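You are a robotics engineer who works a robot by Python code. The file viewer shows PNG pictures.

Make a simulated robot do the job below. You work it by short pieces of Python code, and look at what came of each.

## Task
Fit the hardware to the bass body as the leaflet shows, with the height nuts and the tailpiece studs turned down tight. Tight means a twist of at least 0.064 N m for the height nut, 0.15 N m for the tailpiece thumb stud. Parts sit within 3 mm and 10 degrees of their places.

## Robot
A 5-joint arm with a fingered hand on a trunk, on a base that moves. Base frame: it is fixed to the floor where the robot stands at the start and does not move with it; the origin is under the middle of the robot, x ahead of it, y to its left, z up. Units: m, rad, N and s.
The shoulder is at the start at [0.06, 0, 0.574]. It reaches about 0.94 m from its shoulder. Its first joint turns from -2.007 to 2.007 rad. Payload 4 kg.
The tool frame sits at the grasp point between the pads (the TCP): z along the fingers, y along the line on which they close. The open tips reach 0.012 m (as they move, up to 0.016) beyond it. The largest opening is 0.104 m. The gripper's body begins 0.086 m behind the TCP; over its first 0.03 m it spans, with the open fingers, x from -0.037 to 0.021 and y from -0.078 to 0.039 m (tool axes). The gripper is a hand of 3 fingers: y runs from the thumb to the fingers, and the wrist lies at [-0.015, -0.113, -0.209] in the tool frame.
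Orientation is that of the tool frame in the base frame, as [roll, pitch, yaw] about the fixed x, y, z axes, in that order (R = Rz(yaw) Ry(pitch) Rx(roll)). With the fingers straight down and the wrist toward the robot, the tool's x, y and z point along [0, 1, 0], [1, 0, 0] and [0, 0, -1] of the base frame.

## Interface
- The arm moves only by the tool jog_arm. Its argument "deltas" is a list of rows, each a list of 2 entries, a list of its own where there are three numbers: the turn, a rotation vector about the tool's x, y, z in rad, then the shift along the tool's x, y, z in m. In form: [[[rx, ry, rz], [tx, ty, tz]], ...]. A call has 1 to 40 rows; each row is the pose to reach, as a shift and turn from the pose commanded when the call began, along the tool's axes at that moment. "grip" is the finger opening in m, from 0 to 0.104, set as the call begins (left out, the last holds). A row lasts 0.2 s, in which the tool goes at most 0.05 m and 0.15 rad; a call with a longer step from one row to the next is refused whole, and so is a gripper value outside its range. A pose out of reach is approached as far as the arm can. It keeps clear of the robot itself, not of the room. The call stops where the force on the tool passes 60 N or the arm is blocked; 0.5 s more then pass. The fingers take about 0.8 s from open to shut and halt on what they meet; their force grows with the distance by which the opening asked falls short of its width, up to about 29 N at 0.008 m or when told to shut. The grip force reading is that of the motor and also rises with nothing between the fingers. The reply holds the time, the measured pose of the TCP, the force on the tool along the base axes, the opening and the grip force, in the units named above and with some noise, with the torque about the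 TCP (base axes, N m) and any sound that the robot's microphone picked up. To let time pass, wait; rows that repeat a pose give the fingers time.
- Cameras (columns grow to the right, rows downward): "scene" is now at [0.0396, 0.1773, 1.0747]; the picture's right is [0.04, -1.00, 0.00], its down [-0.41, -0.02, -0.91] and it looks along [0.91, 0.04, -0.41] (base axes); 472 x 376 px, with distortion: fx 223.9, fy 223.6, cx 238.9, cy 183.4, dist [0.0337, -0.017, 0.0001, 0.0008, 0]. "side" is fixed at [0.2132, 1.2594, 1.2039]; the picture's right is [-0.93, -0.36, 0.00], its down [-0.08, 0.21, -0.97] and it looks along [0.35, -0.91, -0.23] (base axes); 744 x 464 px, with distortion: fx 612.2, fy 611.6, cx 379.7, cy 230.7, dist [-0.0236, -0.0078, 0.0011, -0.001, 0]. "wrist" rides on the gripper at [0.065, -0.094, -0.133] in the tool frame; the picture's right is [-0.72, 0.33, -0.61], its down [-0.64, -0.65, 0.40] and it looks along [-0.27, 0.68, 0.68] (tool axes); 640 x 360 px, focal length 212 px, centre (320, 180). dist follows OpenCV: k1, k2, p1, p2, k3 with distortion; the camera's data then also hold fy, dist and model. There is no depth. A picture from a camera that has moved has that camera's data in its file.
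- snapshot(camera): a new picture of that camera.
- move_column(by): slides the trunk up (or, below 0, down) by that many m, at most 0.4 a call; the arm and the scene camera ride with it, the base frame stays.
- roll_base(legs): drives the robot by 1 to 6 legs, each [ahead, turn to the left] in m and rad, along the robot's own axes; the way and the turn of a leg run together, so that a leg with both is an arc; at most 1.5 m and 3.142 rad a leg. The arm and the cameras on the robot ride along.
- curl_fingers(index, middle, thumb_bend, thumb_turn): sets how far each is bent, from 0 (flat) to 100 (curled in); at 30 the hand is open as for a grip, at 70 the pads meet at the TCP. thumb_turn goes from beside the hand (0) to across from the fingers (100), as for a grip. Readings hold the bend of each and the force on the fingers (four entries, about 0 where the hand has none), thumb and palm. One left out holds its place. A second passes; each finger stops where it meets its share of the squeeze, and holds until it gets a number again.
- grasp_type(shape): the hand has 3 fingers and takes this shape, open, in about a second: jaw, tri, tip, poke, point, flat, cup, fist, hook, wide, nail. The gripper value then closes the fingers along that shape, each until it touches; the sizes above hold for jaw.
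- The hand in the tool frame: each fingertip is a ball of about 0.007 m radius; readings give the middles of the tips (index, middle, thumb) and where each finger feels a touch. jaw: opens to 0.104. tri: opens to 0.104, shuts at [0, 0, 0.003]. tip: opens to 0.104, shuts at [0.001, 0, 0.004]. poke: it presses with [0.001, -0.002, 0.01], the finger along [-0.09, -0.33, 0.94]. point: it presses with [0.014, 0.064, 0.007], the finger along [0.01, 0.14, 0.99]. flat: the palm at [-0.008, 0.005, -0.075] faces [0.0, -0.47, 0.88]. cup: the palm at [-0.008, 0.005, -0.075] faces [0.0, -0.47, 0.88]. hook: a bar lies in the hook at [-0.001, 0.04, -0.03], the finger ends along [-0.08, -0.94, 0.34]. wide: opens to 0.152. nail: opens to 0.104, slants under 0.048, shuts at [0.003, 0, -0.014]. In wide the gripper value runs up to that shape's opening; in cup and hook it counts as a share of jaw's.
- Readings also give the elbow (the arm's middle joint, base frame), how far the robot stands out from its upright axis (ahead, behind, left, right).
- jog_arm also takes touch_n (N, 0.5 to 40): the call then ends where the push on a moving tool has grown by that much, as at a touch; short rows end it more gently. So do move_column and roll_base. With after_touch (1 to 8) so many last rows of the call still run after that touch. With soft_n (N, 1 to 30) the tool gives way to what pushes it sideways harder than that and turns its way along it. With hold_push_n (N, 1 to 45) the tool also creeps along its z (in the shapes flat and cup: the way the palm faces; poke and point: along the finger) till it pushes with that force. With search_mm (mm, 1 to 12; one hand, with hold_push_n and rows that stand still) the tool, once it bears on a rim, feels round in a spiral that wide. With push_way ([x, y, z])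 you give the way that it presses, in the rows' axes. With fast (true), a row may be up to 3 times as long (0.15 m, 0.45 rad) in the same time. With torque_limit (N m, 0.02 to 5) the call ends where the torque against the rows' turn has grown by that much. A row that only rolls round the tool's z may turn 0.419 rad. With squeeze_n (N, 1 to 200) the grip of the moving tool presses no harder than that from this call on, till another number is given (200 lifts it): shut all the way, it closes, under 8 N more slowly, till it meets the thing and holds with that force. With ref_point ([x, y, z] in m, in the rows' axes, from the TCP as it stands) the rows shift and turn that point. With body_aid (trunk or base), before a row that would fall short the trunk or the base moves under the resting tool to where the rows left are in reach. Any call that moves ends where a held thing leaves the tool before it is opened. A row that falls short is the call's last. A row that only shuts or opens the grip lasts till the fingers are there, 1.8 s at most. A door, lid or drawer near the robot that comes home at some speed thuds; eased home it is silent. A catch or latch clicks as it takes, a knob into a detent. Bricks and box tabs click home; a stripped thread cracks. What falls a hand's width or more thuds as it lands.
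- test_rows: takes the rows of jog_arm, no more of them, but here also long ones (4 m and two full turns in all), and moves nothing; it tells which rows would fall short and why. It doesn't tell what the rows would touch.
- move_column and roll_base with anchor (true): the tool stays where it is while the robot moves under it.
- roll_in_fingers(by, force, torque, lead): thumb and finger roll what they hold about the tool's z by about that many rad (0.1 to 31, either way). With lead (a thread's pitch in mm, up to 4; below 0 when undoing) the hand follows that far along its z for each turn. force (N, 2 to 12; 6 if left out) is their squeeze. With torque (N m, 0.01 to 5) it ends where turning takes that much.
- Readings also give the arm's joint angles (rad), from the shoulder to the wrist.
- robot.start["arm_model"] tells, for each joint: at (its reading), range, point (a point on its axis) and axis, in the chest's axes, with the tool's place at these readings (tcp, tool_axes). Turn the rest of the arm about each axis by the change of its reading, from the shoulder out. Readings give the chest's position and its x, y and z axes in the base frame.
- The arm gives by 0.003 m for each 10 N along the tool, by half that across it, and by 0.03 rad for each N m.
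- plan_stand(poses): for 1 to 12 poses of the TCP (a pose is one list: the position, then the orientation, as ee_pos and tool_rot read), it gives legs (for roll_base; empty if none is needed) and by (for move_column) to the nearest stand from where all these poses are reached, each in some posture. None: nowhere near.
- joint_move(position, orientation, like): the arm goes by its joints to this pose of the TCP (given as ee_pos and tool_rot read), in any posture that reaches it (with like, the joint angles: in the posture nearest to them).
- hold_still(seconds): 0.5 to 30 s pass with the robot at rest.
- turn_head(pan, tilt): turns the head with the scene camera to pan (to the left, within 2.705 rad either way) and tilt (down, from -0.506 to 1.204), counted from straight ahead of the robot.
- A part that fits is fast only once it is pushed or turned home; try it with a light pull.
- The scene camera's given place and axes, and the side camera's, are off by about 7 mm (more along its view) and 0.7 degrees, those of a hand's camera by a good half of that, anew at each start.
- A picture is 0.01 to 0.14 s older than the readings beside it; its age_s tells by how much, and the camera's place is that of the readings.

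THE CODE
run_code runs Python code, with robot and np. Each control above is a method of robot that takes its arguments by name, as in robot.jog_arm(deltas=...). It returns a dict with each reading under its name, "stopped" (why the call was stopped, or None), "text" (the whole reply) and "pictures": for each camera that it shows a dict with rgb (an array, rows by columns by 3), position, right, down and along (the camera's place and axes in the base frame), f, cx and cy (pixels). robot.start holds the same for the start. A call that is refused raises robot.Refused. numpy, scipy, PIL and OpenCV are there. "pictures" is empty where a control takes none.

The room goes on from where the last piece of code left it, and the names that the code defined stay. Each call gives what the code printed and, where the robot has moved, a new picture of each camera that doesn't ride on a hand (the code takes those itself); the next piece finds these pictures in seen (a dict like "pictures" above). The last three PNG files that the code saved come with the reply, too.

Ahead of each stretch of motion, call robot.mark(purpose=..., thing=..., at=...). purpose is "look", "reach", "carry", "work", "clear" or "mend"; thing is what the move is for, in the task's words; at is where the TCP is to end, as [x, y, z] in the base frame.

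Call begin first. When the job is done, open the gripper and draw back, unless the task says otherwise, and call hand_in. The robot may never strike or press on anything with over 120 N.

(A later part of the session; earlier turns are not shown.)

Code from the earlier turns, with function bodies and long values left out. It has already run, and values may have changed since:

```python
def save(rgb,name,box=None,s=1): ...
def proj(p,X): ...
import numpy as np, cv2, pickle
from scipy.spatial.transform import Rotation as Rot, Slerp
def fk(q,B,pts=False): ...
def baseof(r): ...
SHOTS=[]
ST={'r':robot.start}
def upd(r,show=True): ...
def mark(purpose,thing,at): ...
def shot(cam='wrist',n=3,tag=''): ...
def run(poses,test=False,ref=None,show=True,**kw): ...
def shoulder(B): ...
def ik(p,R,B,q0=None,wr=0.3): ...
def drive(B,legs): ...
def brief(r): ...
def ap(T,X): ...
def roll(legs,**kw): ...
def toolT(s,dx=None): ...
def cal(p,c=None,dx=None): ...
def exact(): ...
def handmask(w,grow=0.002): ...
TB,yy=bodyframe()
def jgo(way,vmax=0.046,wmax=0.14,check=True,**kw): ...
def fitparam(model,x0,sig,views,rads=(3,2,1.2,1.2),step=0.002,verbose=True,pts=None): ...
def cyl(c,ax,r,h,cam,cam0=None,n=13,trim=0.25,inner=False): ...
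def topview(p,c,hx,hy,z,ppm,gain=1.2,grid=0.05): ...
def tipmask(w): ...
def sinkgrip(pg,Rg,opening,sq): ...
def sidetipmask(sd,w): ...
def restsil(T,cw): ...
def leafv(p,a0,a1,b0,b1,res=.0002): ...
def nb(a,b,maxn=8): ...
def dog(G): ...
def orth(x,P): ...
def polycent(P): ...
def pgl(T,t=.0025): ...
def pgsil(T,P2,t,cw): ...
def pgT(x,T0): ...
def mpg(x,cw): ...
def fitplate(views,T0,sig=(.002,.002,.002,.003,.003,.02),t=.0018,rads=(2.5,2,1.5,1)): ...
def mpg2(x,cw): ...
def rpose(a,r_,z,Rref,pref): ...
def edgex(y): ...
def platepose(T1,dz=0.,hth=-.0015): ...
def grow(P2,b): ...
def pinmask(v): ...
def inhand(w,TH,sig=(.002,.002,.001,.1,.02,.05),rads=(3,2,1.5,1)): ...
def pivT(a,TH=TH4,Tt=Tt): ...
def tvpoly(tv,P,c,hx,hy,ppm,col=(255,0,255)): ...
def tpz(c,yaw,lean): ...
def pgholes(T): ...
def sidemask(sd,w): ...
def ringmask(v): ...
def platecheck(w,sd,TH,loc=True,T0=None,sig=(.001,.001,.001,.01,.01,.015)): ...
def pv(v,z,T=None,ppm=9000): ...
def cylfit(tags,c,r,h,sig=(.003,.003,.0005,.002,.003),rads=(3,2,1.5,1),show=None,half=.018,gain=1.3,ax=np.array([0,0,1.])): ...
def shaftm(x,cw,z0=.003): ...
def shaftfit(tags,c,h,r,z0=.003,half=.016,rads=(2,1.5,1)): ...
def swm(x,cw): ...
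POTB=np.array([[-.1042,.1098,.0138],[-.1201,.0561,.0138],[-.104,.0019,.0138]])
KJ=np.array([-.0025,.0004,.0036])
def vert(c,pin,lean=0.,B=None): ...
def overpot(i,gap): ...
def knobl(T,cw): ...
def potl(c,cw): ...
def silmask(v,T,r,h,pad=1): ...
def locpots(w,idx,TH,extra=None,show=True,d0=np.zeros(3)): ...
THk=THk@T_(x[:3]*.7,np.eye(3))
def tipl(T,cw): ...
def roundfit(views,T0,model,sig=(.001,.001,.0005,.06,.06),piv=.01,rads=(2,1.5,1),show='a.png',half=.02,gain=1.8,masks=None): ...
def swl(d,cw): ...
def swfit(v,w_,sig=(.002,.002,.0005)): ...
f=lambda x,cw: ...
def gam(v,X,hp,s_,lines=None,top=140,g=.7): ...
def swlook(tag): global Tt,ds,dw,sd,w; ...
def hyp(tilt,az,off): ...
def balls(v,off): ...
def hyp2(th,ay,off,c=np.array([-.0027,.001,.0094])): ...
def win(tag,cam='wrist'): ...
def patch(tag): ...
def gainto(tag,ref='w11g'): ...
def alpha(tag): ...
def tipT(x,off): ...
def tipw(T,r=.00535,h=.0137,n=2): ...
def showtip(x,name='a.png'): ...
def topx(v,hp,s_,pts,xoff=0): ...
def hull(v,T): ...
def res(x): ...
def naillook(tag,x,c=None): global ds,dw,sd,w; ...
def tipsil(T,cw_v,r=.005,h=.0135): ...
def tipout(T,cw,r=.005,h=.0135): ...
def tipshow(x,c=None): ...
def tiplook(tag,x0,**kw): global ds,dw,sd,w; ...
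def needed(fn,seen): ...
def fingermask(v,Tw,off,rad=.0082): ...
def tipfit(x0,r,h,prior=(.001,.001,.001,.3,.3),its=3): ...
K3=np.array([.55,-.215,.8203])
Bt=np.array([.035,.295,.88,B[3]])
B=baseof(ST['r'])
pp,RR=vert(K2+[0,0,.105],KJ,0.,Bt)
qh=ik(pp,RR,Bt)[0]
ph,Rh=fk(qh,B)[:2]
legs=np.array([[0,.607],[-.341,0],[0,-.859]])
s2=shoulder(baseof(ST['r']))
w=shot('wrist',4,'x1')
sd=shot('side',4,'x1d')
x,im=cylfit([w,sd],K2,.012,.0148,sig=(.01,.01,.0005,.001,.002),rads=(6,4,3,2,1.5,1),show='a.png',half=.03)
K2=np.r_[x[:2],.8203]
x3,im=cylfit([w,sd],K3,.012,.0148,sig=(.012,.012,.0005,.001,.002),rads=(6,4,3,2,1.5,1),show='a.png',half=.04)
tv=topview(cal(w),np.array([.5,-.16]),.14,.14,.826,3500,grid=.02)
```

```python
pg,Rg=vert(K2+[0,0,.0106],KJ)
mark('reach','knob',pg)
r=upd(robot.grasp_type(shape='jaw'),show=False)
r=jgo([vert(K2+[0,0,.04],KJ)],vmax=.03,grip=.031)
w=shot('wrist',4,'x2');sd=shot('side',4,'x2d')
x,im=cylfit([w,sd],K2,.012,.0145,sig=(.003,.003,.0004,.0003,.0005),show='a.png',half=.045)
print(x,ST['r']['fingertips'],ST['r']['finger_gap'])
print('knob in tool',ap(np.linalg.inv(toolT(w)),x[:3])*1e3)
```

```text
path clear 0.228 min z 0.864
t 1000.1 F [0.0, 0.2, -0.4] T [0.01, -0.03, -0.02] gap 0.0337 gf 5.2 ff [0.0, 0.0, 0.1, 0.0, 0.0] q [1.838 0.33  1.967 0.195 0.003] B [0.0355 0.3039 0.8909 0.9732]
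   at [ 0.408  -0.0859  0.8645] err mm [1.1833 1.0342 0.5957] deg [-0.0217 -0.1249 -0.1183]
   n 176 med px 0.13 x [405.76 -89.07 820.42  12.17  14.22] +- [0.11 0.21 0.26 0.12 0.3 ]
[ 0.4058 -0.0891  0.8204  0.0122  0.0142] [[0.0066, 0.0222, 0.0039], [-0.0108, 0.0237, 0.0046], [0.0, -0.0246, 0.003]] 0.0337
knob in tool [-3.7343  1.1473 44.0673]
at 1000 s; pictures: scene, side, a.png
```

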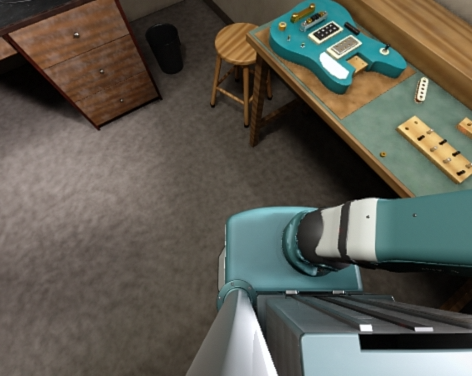

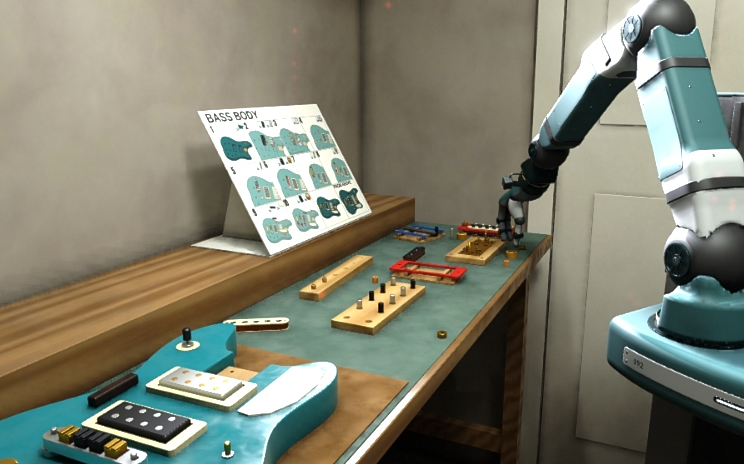

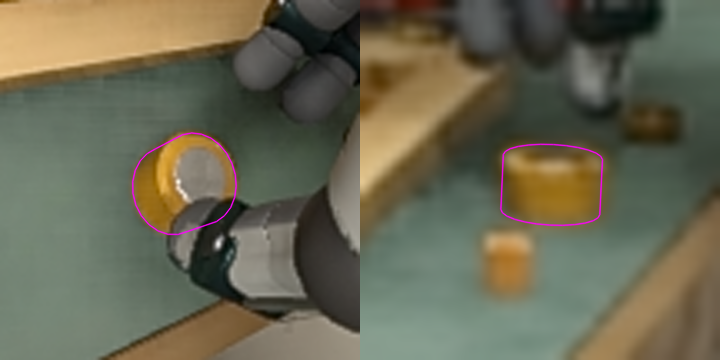

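```python
K2=np.r_[x[:2],.8203]
pg,Rg=vert(K2+[0,0,.0106],KJ)
mark('reach','knob',pg)
r=sinkgrip(pg,Rg,.031,8)
print(ST['r']['text']);p,R=exact();print((p-pg)*1e3)
w=shot('wrist',4,'x3');sd=shot('side',4,'x3d')
x,im=cylfit([w,sd],K2,.0121,.0145,sig=(.002,.002,.0004,.0002,.0003),show='a.png',half=.03)
print('knob foot in tool',ap(np.linalg.inv(toolT(w)),x[:3])*1e3, THk)
```

```text
t 1001.8 F [-0.8, 0.6, -0.4] T [0.01, 0.01, 0.02] gap 0.032 gf 0.1 ff [0.0, 0.0, 0.0, 0.1, 0.1] q [ 1.841  0.387  1.984  0.122 -0.003] B [0.0355 0.3039 0.8909 0.9732]
   err mm [-0.8539 -1.819   0.6   ] rot deg [-0.141   0.0397 -0.099 ]
t 1003.3 F [0.7, -0.6, -0.2] T [-0.01, 0.0, 0.04] gap 0.0191 gf 5.9 ff [4.1, 1.6, 0.0, 0.0, 5.8] q [ 1.841  0.387  1.984  0.122 -0.003] B [0.0355 0.304  0.8909 0.9732]
   >> mean force: [0.03, 0.15, 0.22] | touch: [[0.0042, 0.0115, 0.0043], [-0.0091, 0.0103, 0.0036], [0.0001, -0.0113, 0.0017]]
   tips [[0.0066, 0.0153, 0.0044], [-0.0108, 0.0149, 0.0046], [0.0, -0.0177, 0.0032]] ff [4.1, 1.6, 0.0, 0.0, 5.8, 0.0]
t: 1003.3
ee_pos: [0.4067, -0.0891, 0.835]
tool_rot: [3.14, 0.002, 0.623]
contact_force: [0.7, -0.6, -0.2]
mean force: [0.03, 0.15, 0.22]
torque: [-0.01, 0.0, 0.04]
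finger_gap: 0.0191
grip_force: 5.9
shape: jaw
bend: [64.0, 64.0, 62.0, 100.0]
finger forces: [4.1, 1.6, 0.0, 0.0, 5.8, 0.0]
fingertips: [[0.0066, 0.0153, 0.0044], [-0.0108, 0.0149, 0.0046], [0.0, -0.0177, 0.0032]]
touch: [[0.0042, 0.0115, 0.0043], [-0.0091, 0.0103, 0.0036], [0.0001, -0.0113, 0.0017]]
joint angles: [1.841, 0.387, 0.0, 1.984, 0.0, 0.122, -0.003]
elbow: [0.1695, 0.2193, 1.2738]
joints allow a turn about the tool's z of: [0.0, 0.0]
trunk travel left (down, up): [-0.485, 0.505]
robot x, y, heading: [0.0391, 0.3057, 0.893]
stands out: [0.286, 0.286, 0.326, 0.586]
chest position: [0.0355, 0.304, 0.9732]
chest axes: [[0.6287, 0.7776, 0.0], [-0.7776, 0.6287, 0.0001], [0.0, -0.0001, 1.0]]
head pan, tilt: [0.002, 1.203]
[-0.6695 -1.4465  0.2634]
   n 133 med px 0.17 x [405.65 -89.68 820.1   12.06  14.5 ] +- [0.18 0.28 0.27 0.13 0.23]
knob foot in tool [-1.5391  0.0191 14.6675] [[ 0.4212  0.907   0.0011 -0.0026]
 [ 0.907  -0.4212 -0.0019 -0.0001]
 [-0.0013  0.0018 -1.      0.0147]
 [ 0.      0.      0.      1.    ]]
at 1003 s; pictures: scene, side, a.png
```

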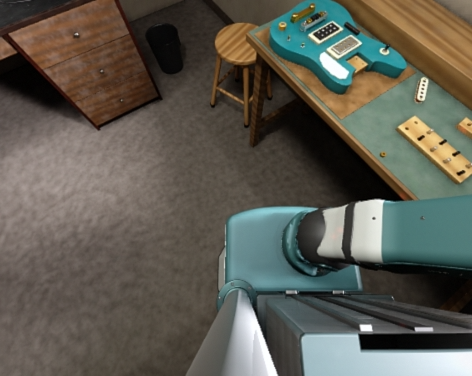

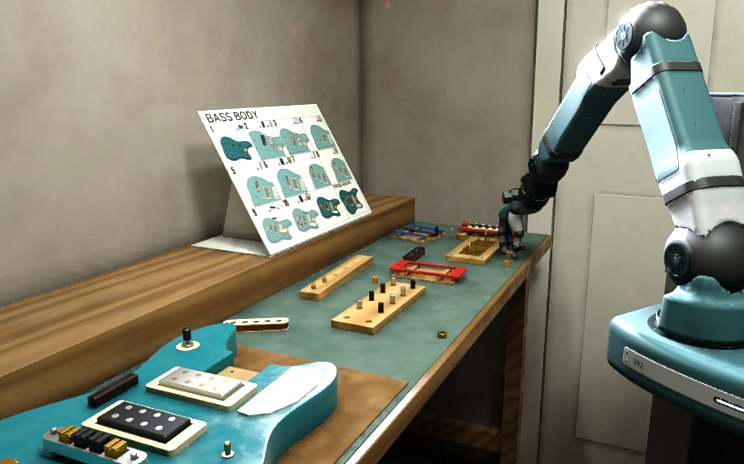

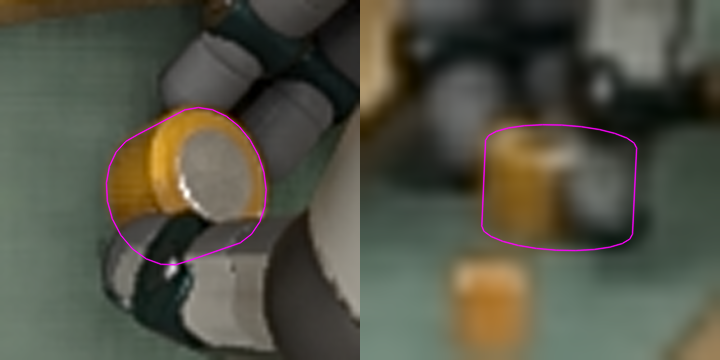

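```python
THk2=THk.copy();THk2[:3,3]=[-.0018,0,.0147];KB=THk2[:3,3].copy()
def polarpt(az,r_,z_): return np.r_[s2+r_*np.array([np.cos(np.radians(az)),np.sin(np.radians(az))]),z_]
s2=shoulder(baseof(ST['r']))
p0,R0=exact();F0=p0+R0@KB
way=[vert(F0+[0,0,.025],KB),vert(polarpt(-46,.555,.885),KB),vert(polarpt(-25,.57,.908),KB),vert(polarpt(43,.675,.910),KB),overpot(1,.017)]
mark('carry','knob',overpot(1,-.011)[0])
r=jgo(way)
print(ST['r']['text'])
w=shot('wrist',6,'x4');sd=shot('side',4,'x4d')
save(w['rgb'],'b.png',s=2)
d=locpots(w,[1,2],THk2);print(d*1e3)
```

```text
path clear 0.047 min z 0.836
t 1009.7 F [0.2, 0.8, 0.8] T [0.05, -0.01, 0.01] gap 0.0186 gf 8.5 ff [4.2, 2.3, 0.0, 0.0, 6.4] q [0.021 0.644 1.314 0.532 0.003] B [0.0355 0.3042 0.8909 0.9732]
   >> touch: [[0.0036, 0.0109, 0.0042], [-0.0089, 0.0116, 0.0038], [-0.0006, -0.0113, 0.0025]]
   at [0.5082 0.8883 0.9131] err mm [-4.0544  0.7372  3.3351] deg [ 0.3105 -0.0997  0.1785]
t: 1009.7
ee_pos: [0.5087, 0.8891, 0.9128]
tool_rot: [3.136, -0.003, 2.437]
contact_force: [0.2, 0.8, 0.8]
torque: [0.05, -0.01, 0.01]
finger_gap: 0.0186
grip_force: 8.5
shape: jaw
bend: [63.0, 64.0, 62.0, 100.0]
finger forces: [4.2, 2.3, 0.0, 0.0, 6.4, 0.0]
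fingertips: [[0.0066, 0.0153, 0.0044], [-0.012, 0.0148, 0.0038], [-0.0008, -0.0176, 0.0025]]
touch: [[0.0036, 0.0109, 0.0042], [-0.0089, 0.0116, 0.0038], [-0.0006, -0.0113, 0.0025]]
joint angles: [0.021, 0.644, 0.0, 1.314, 0.0, 0.532, 0.003]
elbow: [0.225, 0.529, 1.2242]
joints allow a turn about the tool's z of: [0.0, 0.0]
trunk travel left (down, up): [-0.485, 0.505]
robot x, y, heading: [0.0391, 0.3057, 0.893]
stands out: [0.805, 0.286, 0.326, 0.326]
chest position: [0.0355, 0.3042, 0.9732]
chest axes: [[0.6287, 0.7776, -0.0001], [-0.7776, 0.6287, -0.0001], [0.0, 0.0002, 1.0]]
head pan, tilt: [0.002, 1.203]
   n 87 med px 0.26 x [0.08 0.38 0.12] +- [0.25 0.07 0.36]
[0.077  0.3844 0.1192]
at 1010 s; pictures: scene, side, b.png, a.png
```

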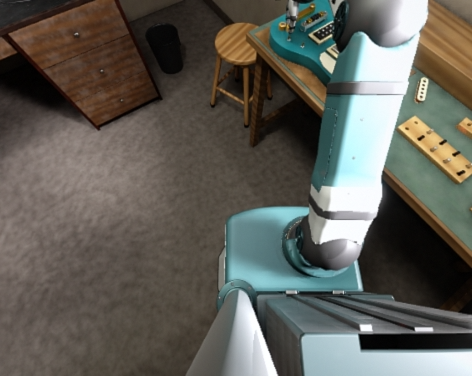

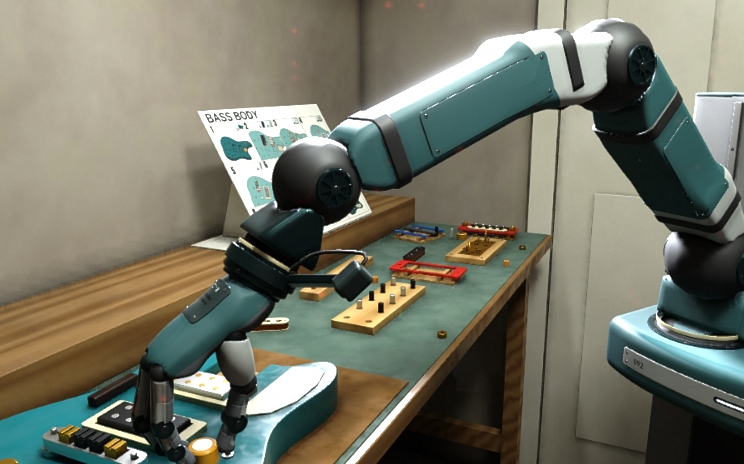

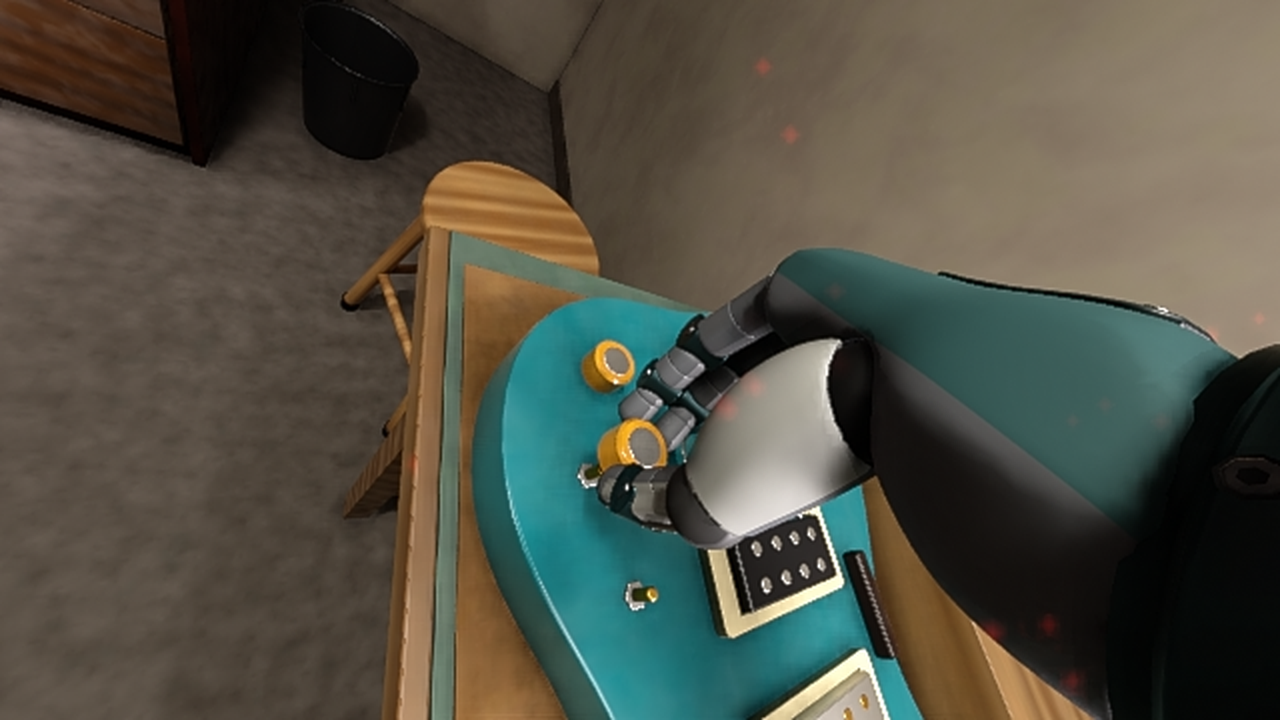

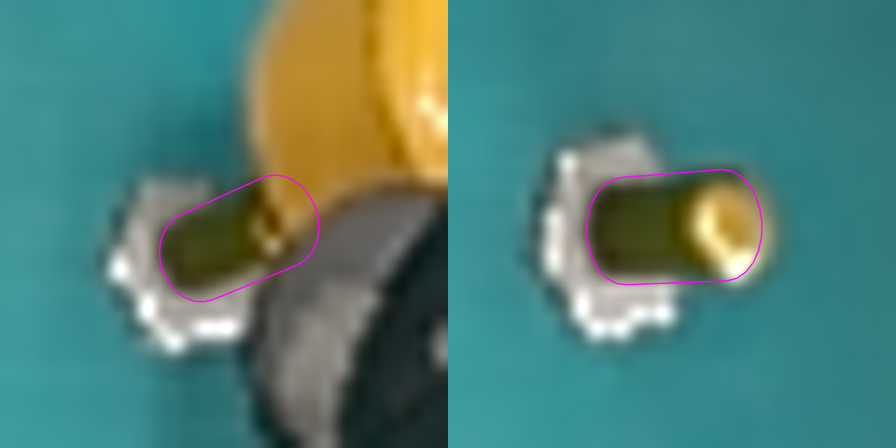

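```python
def knobinhand(w,TH,show='a.png'):
    Tw=toolT(w);ax=-Tw[:3,2]
    f=lambda x,cw:cyl(ap(Tw,TH[:3,3]+x[:3])+ax*.0145,ax,.0121,.0145,cw)
    x=fitparam(f,np.zeros(3),[.0015,.0015,.0003],[(cal(w),tipmask(w)|handmask(w),1)],rads=(2,1.5,1),step=.0007)
    if show: save(gam(w,ap(Tw,[0,0,.012]),32,14,lambda cw:f(x,cw),top=200),show)
    return TH[:3,3]+x[:3]
kb=knobinhand(w,THk2);print(kb*1e3)
print('foot - pot top',(ap(toolT(w),kb)-ap(TB,POTB[1])-d)*1e3)
```

```text
n 55 med px 0.10 x [-0.14  0.8   0.02] +- [0.14 0.25 0.28]
[-1.9405  0.8007 14.7245]
foot - pot top [-3.4676  0.9485 20.1913]
at 1010 s; pictures: a.png
```

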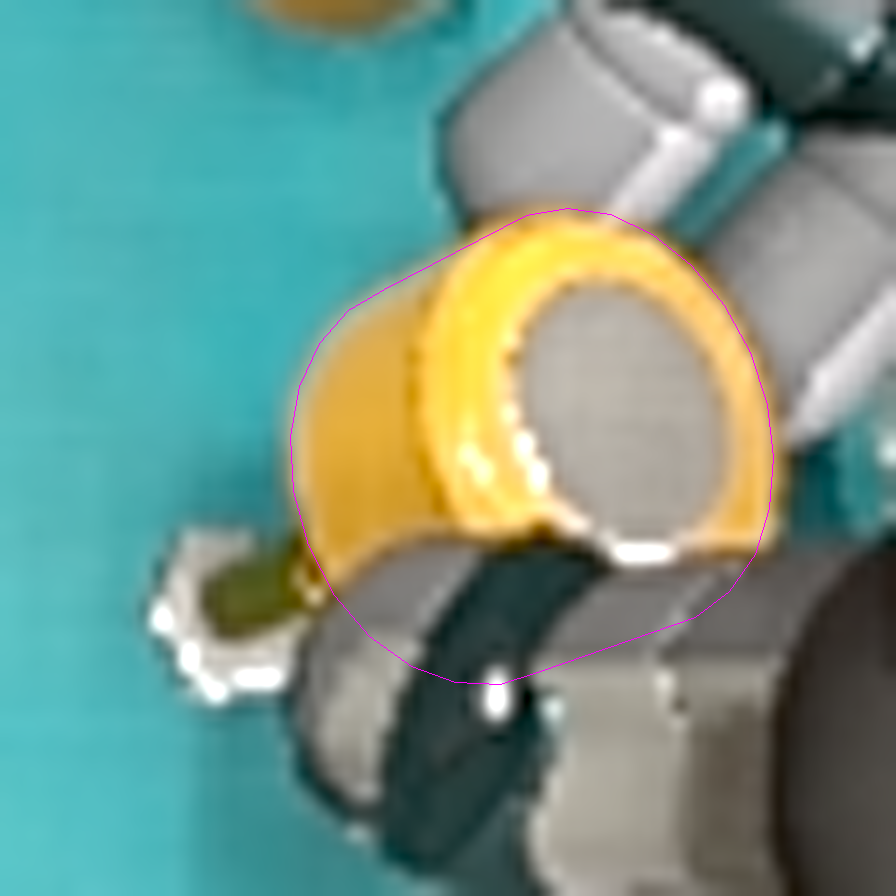

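```python
KB=np.array([-.0018,.0004,.0147]);THk2[:3,3]=KB
PT1=ap(TB,POTB[1])+[d[0],d[1],0]
p0,R0=exact();pe,Re=vert(PT1+[0,0,.003],KB)
Rs=Slerp([0,1],Rot.from_matrix([R0,Re]))
r=run([(p0+(pe-p0)*[min(1,1.6*k),min(1,1.6*k),k],Rs(k).as_matrix()) for k in (.3,.65,.9,1)],ref=(p0,R0),show=False);brief(r)
def potlook(tag,i,idx,TH):
    global w,sd,d
    w=shot('wrist',6,tag);sd=shot('side',4,tag+'d')
    d=locpots(w,idx,TH,show=False);kb=knobinhand(w,TH,None);Tw=toolT(w)
    off=ap(Tw,TH[:3,3])-ap(TB,POTB[i])-d;print('d',d*1e3,'kb',kb*1e3,'foot - pot top',off*1e3)
    ln=lambda o:(lambda cw:[l+d+o for l in potl(ap(TB,POTB[i]),cw)]+cyl(ap(Tw,TH[:3,3]-[0,0,.0145])+o,-Tw[:3,2],.0121,.0145,cw))
    A=gam(w,ap(Tw,[0,0,.012]),36,12,ln(0),top=200)
    v=dict(sd);v['rgb']=np.pad(np.asarray(sd['rgb']),((0,120),(0,0),(0,0)))
    Bq=gam(v,ap(Tw,[0,0,.012]),48,9,ln(0),top=160)
    save(np.hstack([A,Bq]),'a.png');return off
off=potlook('x5',1,[1,2],THk2)
```

```text
t 1010.7 F [0.6, 0.0, -0.8] T [0.07, 0.02, -0.03] gap 0.0185 gf 8.2 ff [4.1, 2.2, 0.0, 0.0, 6.2] q [ 0.028  0.674  1.318  0.508 -0.002] B [0.0355 0.3042 0.8909 0.9732]
   >> touch: [[0.0046, 0.0112, 0.0041], [-0.0089, 0.0105, 0.0035], [-0.0009, -0.0119, 0.0035]]
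   n 59 med px 0.24 x [0.55 0.34 0.09] +- [0.55 0.14 0.64]
   n 54 med px 0.11 x [-0.23  0.46  0.07] +- [0.14 0.26 0.28]
d [0.554  0.3435 0.0857] kb [-2.0266  0.8569 14.7742] foot - pot top [ 0.8874 -0.8011  0.8262]
at 1011 s; pictures: scene, side, a.png
```

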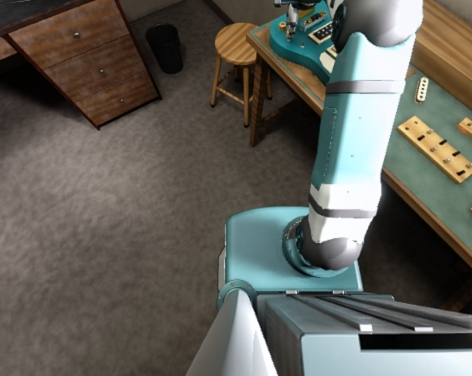

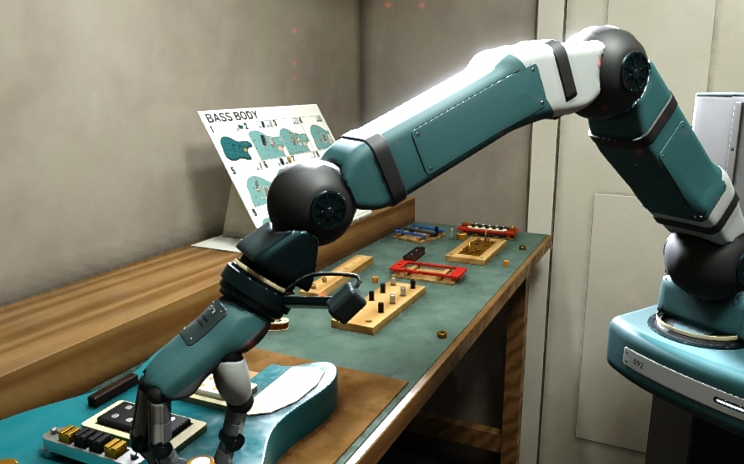

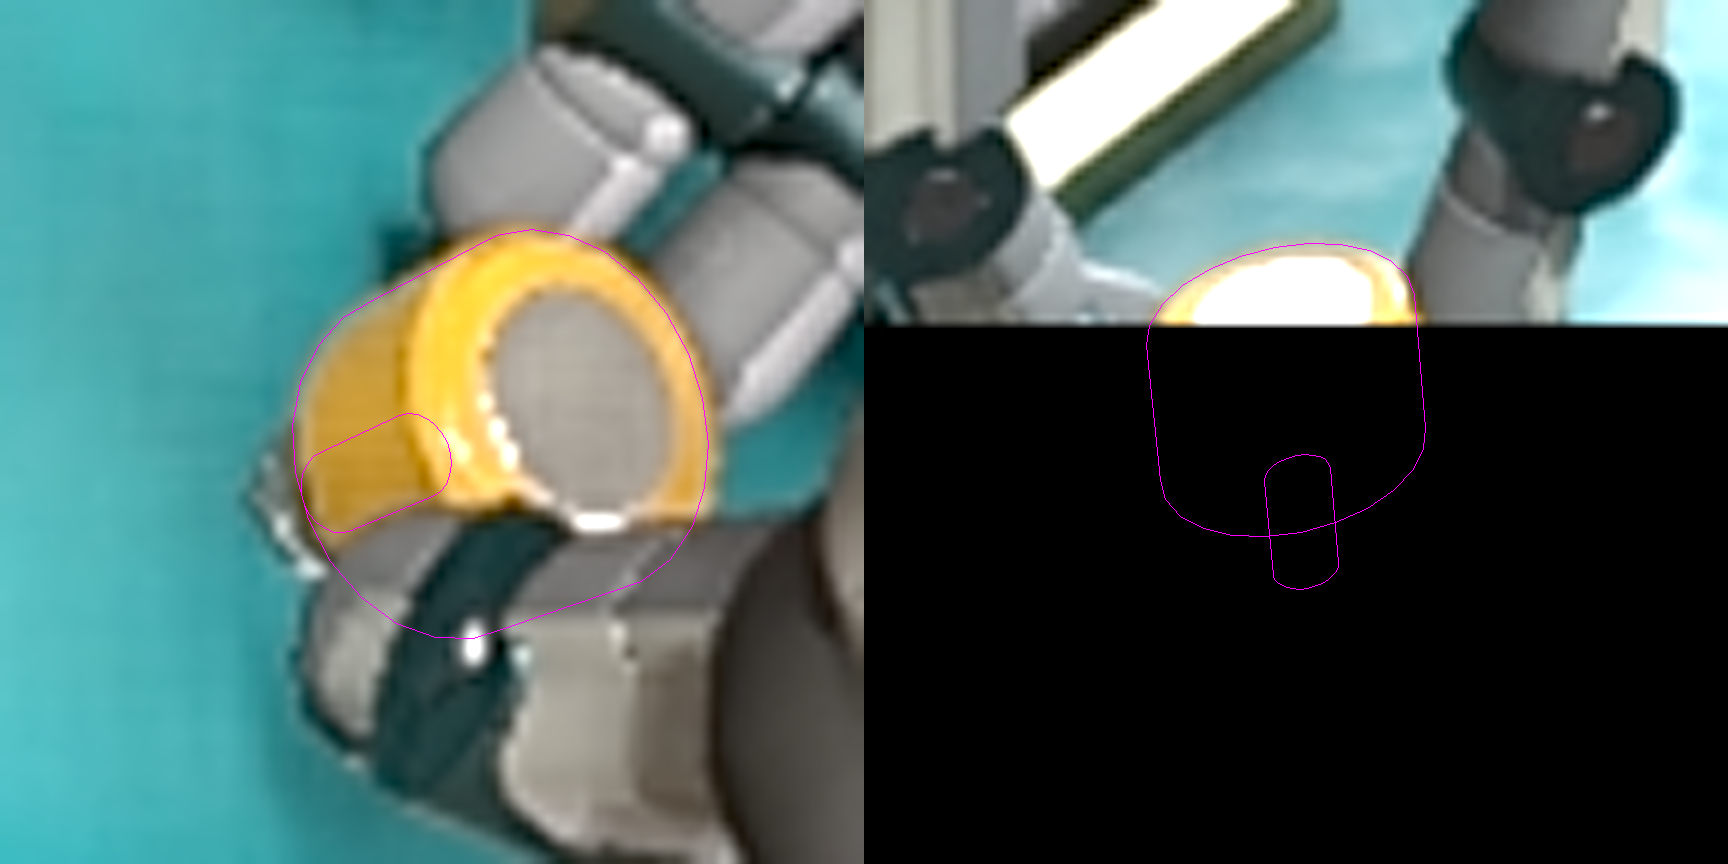

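```python
p0,R0=exact();sh=np.array([-.0015,.0005,0])
poses=[(p0+sh+[0,0,z_],R0) for z_ in (0,0,-.001,-.002,-.003,-.004,-.005,-.006,-.007)]
r=run(poses,ref=(p0,R0),touch_n=5,grip=0,squeeze_n=14,show=False)
print(r['text']);p,R=exact();print((p-p0)*1e3)
off=potlook('x6',1,[2],THk2)
```

```text
t: 1012.7
ee_pos: [0.5103, 0.8873, 0.8877]
tool_rot: [-3.138, 0.0, 2.437]
contact_force: [1.6, 0.1, 0.1]
torque: [-0.03, -0.03, -0.02]
finger_gap: 0.0162
grip_force: 13.9
shape: jaw
bend: [64.0, 64.0, 63.0, 100.0]
finger forces: [8.8, 6.4, 0.1, 0.1, 13.4, 0.1]
fingertips: [[0.0066, 0.0153, 0.0044], [-0.0109, 0.0151, 0.0041], [-0.0003, -0.0162, 0.0023]]
touch: [[0.0037, 0.0111, 0.0036], [-0.0092, 0.0111, 0.0035], [-0.0001, -0.0119, 0.0024]]
joint angles: [0.024, 0.677, 0.0, 1.33, 0.0, 0.492, 0.0]
elbow: [0.2298, 0.5372, 1.2137]
joints allow a turn about the tool's z of: [0.0, 0.0]
trunk travel left (down, up): [-0.485, 0.505]
robot x, y, heading: [0.0391, 0.3057, 0.893]
stands out: [0.806, 0.286, 0.326, 0.326]
chest position: [0.0356, 0.3041, 0.9732]
chest axes: [[0.6289, 0.7775, -0.0001], [-0.7775, 0.6289, 0.0001], [0.0002, 0.0, 1.0]]
head pan, tilt: [0.002, 1.203]
[-3.203   0.6869 -5.6423]
   n 58 med px 0.32 x [ 0.19  0.07 -0.04] +- [0.58 0.15 0.64]
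   n 52 med px 0.08 x [-0.24  0.53 -0.06] +- [0.14 0.26 0.28]
d [ 0.1916  0.0722 -0.0393] kb [-2.0392  0.9289 14.6441] foot - pot top [-1.9667  0.1845 -4.6943]
at 1013 s; pictures: scene, side, a.png
```

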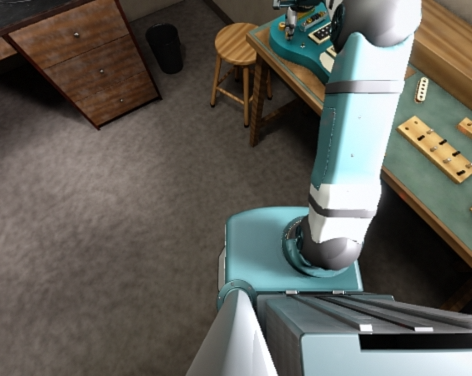

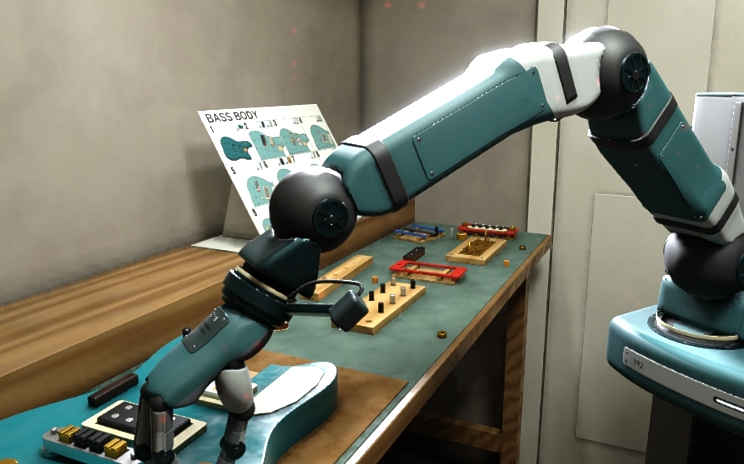

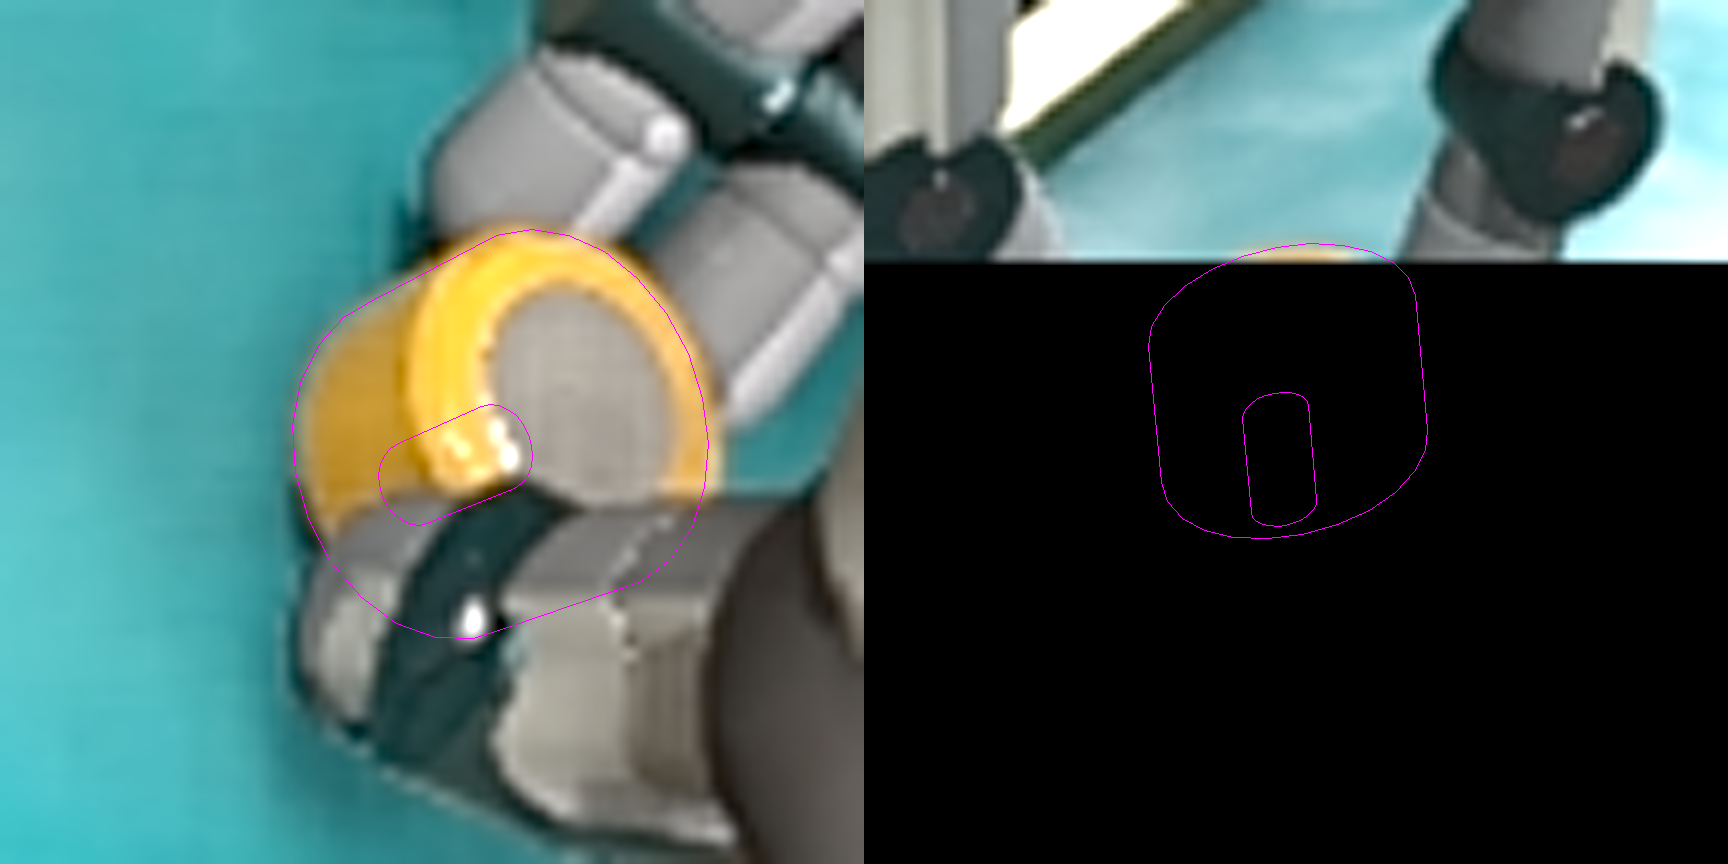

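```python
p0,R0=exact();sh=np.array([.001,-.0002,0])
mark('work','knob',p0+[0,0,-.007])
poses=[(p0+sh*min(1,k/2)+[0,0,-.0018*k],R0) for k in range(1,11)]
r=run(poses,ref=(p0,R0),touch_n=16,grip=0,squeeze_n=22,show=False)
print(r['text']);p,R=exact();print((p-p0)*1e3)
off=potlook('x7',1,[2],THk2)
```

```text
t: 1015.5
ee_pos: [0.512, 0.8875, 0.8807]
tool_rot: [3.141, 0.0, 2.436]
contact_force: [-2.4, -1.9, 4.7]
torque: [0.0, -0.02, 0.03]
finger_gap: 0.0162
grip_force: 22.3
shape: jaw
bend: [65.0, 65.0, 62.0, 100.0]
finger forces: [13.0, 8.0, 0.0, 0.0, 21.9, 0.0]
fingertips: [[0.0065, 0.0143, 0.0036], [-0.0104, 0.0142, 0.0029], [-0.0003, -0.0162, 0.0023]]
touch: [[0.0048, 0.0104, 0.0032], [-0.0085, 0.01, 0.0027], [0.0005, -0.0121, 0.0028]]
joint angles: [0.024, 0.688, 0.0, 1.335, 0.0, 0.475, 0.0]
elbow: [0.2334, 0.5385, 1.2126]
joints allow a turn about the tool's z of: [0.0, 0.0]
trunk travel left (down, up): [-0.485, 0.505]
robot x, y, heading: [0.0391, 0.3057, 0.893]
stands out: [0.807, 0.286, 0.326, 0.326]
chest position: [0.0351, 0.3037, 0.973]
chest axes: [[0.6287, 0.7776, 0.0006], [-0.7776, 0.6287, -0.0001], [-0.0005, -0.0004, 1.0]]
head pan, tilt: [0.002, 1.203]
heard: snap
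stopped in row 10: the force on the tool changed by as much as was asked; the commanded pose now lies on the row's line, as far along as the tool got
[ 0.7495  0.4483 -7.472 ]
   n 58 med px 0.25 x [-0.51  0.27 -0.02] +- [0.58 0.15 0.62]
   n 49 med px 0.08 x [-0.5   0.72 -0.04] +- [0.15 0.26 0.28]
d [-0.5121  0.2689 -0.0215] kb [-2.3026  1.1162 14.6647] foot - pot top [ -0.4782   0.4682 -12.1821]
at 1015 s; pictures: scene, side, a.png
```

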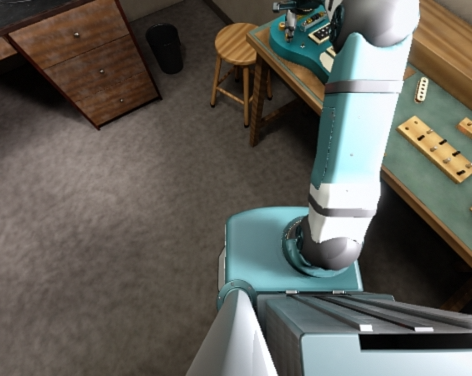

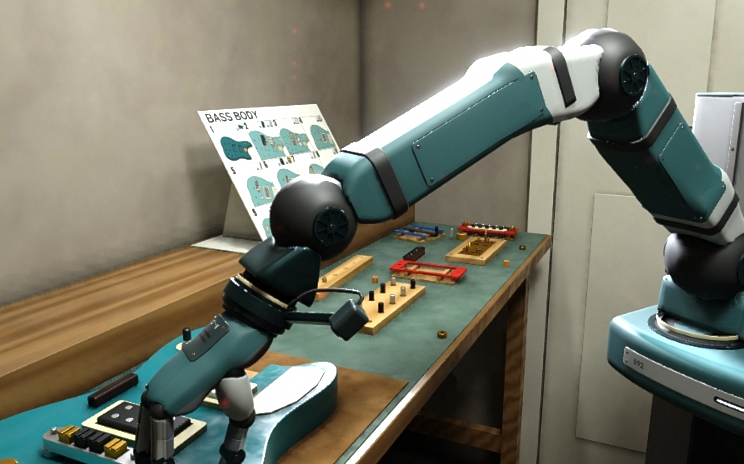

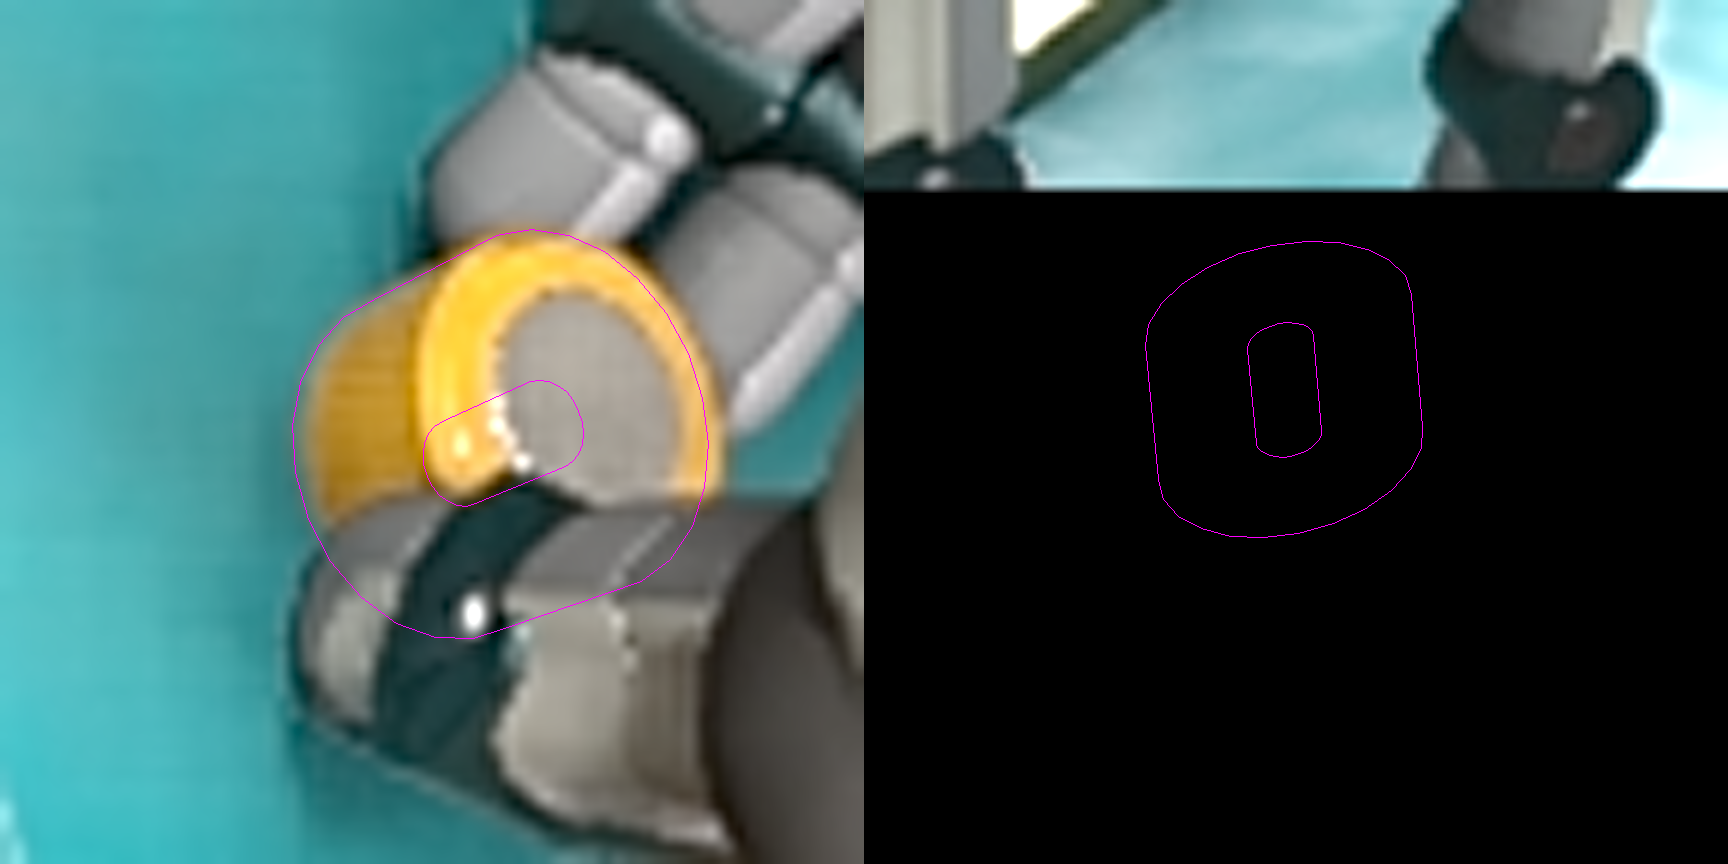

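```python
p0,R0=exact()
mark('work','knob',p0+[0,0,.001])
r=run([(p0+np.array([-.0004,-.0003,k]),R0) for k in (.003,.0055,.0065,.0065,.0065)],ref=(p0,R0),show=False)
brief(r);p,R=exact();print((p-p0)*1e3)
```

```text
t 1016.5 F [1.1, 2.5, -5.3] T [0.05, 0.01, 0.05] gap 0.0161 gf 21.4 ff [14.2, 9.1, 0.0, 0.0, 18.0] q [0.024 0.679 1.342 0.476 0.   ] B [0.0377 0.3043 0.8909 0.9728]
   >> mean force: [2.01, 3.17, -4.31] | touch: [[0.0036, 0.0123, 0.0033], [-0.0099, 0.0108, 0.0034], [0.0007, -0.0105, 0.0013]]
[-0.4354 -1.1607  1.7402]
at 1017 s; pictures: scene, side
```

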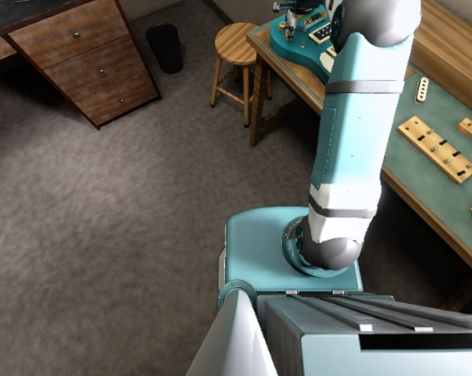

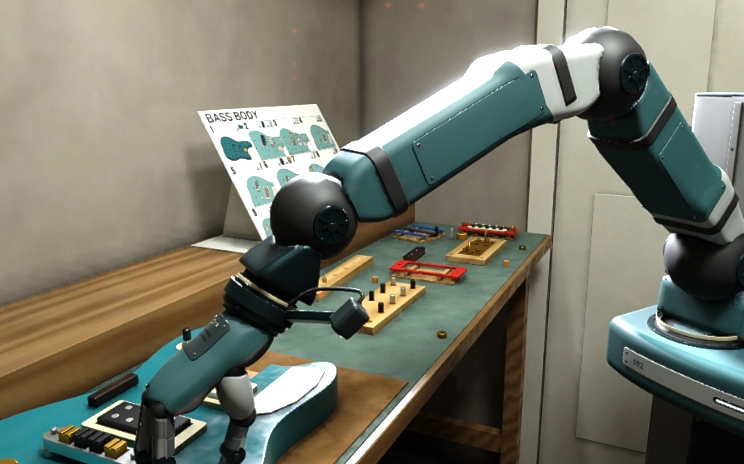

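```python
p0,R0=exact()
mark('clear','knob',p0+[0,0,.028])
r=run([(p0+[0,0,z_],R0) for z_ in (-.001,.004,.016,.028)],ref=(p0,R0),grip=.031,show=False);brief(r)
w=shot('wrist',4,'x8')
for i in (0,1):
    x,im=cylfit([w],ap(TB,POTB[i])-[0,0,.0108],.0121,.0145,sig=(.0004,.0004,.002,.0002,.0003),show='a.png' if i else 'b.png',half=.025);print(i,(x[:3]-ap(TB,POTB[i]))*1e3)
K3=np.r_[x3[:2],.8203]
s2=shoulder(baseof(ST['r']))
pg,Rg=vert(K3+[0,0,.0106],KJ)
mark('reach','knob',pg)
r=jgo([vert(polarpt(40,.655,.918),KJ),vert(polarpt(0,.58,.915),KJ),vert(polarpt(-38,.65,.897),KJ),vert(K3+[0,0,.045],KJ)],grip=.031,squeeze_n=10)
w=shot('wrist',6,'y1');sd=shot('side',4,'y1d')
x,im=cylfit([w,sd],K3,.0121,.0145,sig=(.003,.003,.0004,.0002,.0003),show='c.png',half=.06)
print(x,'knob in tool',ap(np.linalg.inv(toolT(w)),x[:3])*1e3)
```

```text
t 1017.7 F [0.0, -0.1, 0.7] T [0.01, -0.02, 0.01] gap 0.0319 gf 0.0 ff [0.0, 0.1, 0.0, 0.1, 0.0] q [ 0.026  0.651  1.3    0.546 -0.002] B [0.0361 0.304  0.8908 0.9712]
   n 125 med px 0.13 x [531.72 939.92 866.5   12.21  14.25] +- [0.33 0.21 0.46 0.08 0.22]
0 [ -0.4707   0.6921 -11.5861]
   n 84 med px 0.14 x [513.46 886.67 865.72  12.23  14.4 ] +- [0.36 0.14 0.59 0.1  0.26]
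1 [ -0.2047   0.2887 -12.3644]
   path clear 0.058 min z 0.869
t 1023.8 F [-0.2, -0.6, -0.2] T [-0.02, 0.01, 0.02] gap 0.0319 gf 0.1 ff [0.0, 0.0, 0.0, 0.0, 0.0] q [ 1.785  0.864  1.049  0.586 -0.002] B [0.0362 0.3039 0.8909 0.9712]
   at [ 0.5505 -0.2181  0.8695] err mm [-1.4231 -1.309   0.6027] deg [ 0.2009  0.2131 -0.0548]
   n 196 med px 0.18 x [ 550.31 -218.36  819.62   12.19   14.15] +- [0.09 0.2  0.26 0.09 0.23]
[ 0.5503 -0.2184  0.8196  0.0122  0.0141] knob in tool [-0.2592  0.3647 49.8773]
at 1024 s; pictures: scene, side, b.png, a.png, c.png
```

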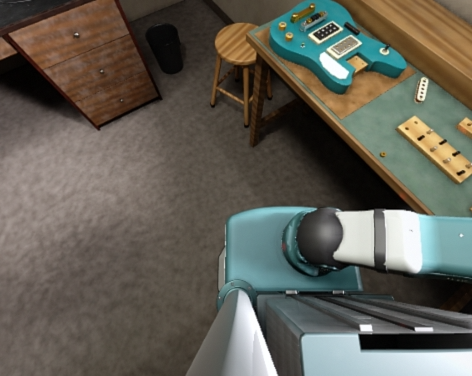

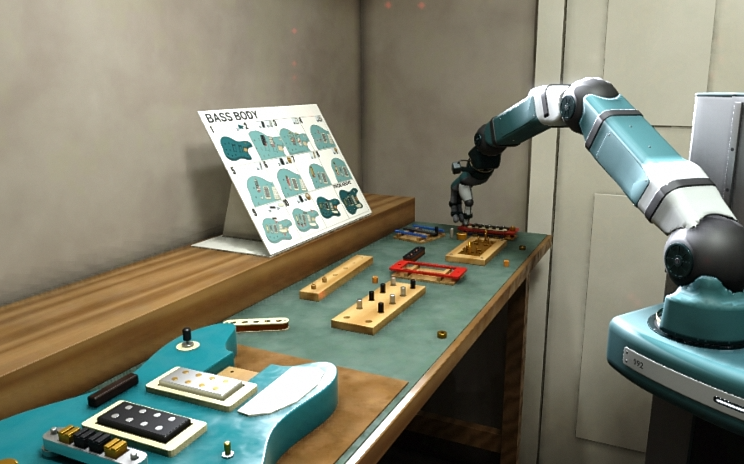

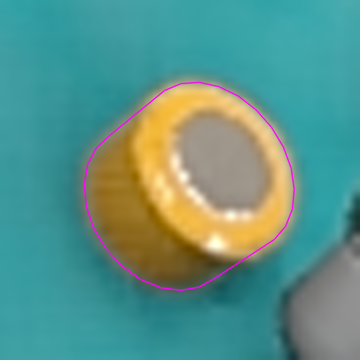

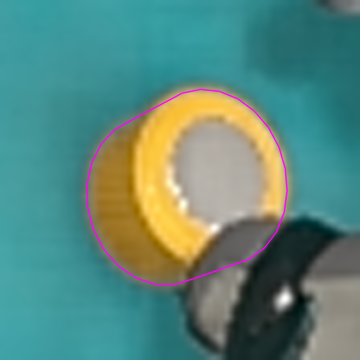

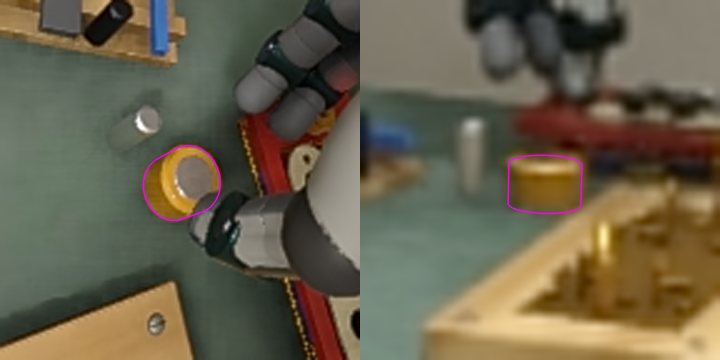

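```python
K3=np.r_[x[:2],.8203]
pg,Rg=vert(K3+[0,0,.0106],KJ)
S={s['tag']:s for s in SHOTS}
ft=np.array(ST['r']['fingertips'])
def tvw(v,z_,ppm=7000,hw=.06):
    c_=cal(v);n=int(2*hw*ppm);g_=(np.arange(n)+.5)/ppm-hw
    X=K3[0]-g_[:,None]+0*g_[None,:];Y=K3[1]-g_[None,:]+0*g_[:,None]
    uv=proj(c_,np.c_[X.ravel(),Y.ravel(),np.full(n*n,z_)]).astype(np.float32).reshape(n,n,2)
    im=cv2.remap(np.asarray(v['rgb'],np.float32),uv[...,0],uv[...,1],cv2.INTER_CUBIC);im=np.clip(255*(im.clip(0)/190)**.8,0,255).astype(np.uint8)
    px=lambda P:(int((K3[1]-P[1]+hw)*ppm),int((K3[0]-P[0]+hw)*ppm))
    for i,sg in ((0,1),(1,1),(2,-1)):
        cv2.circle(im,px(pg+Rg@ft[i]),int(.0075*ppm),(255,0,255),1);cv2.circle(im,px(pg+Rg@(ft[i]+[0,sg*.006,-.017])),int(.009*ppm),(0,255,255),1)
    cv2.putText(im,'%s z=%.3f'%(v['tag'],z_),(10,30),0,.9,(255,255,0),2);return im
save(np.vstack([np.hstack([tvw(S['x1'],z_) ,tvw(S['y1'],z_)]) for z_ in (.8203,.839)]),'a.png')
```

```text
at 1024 s; pictures: a.png
```

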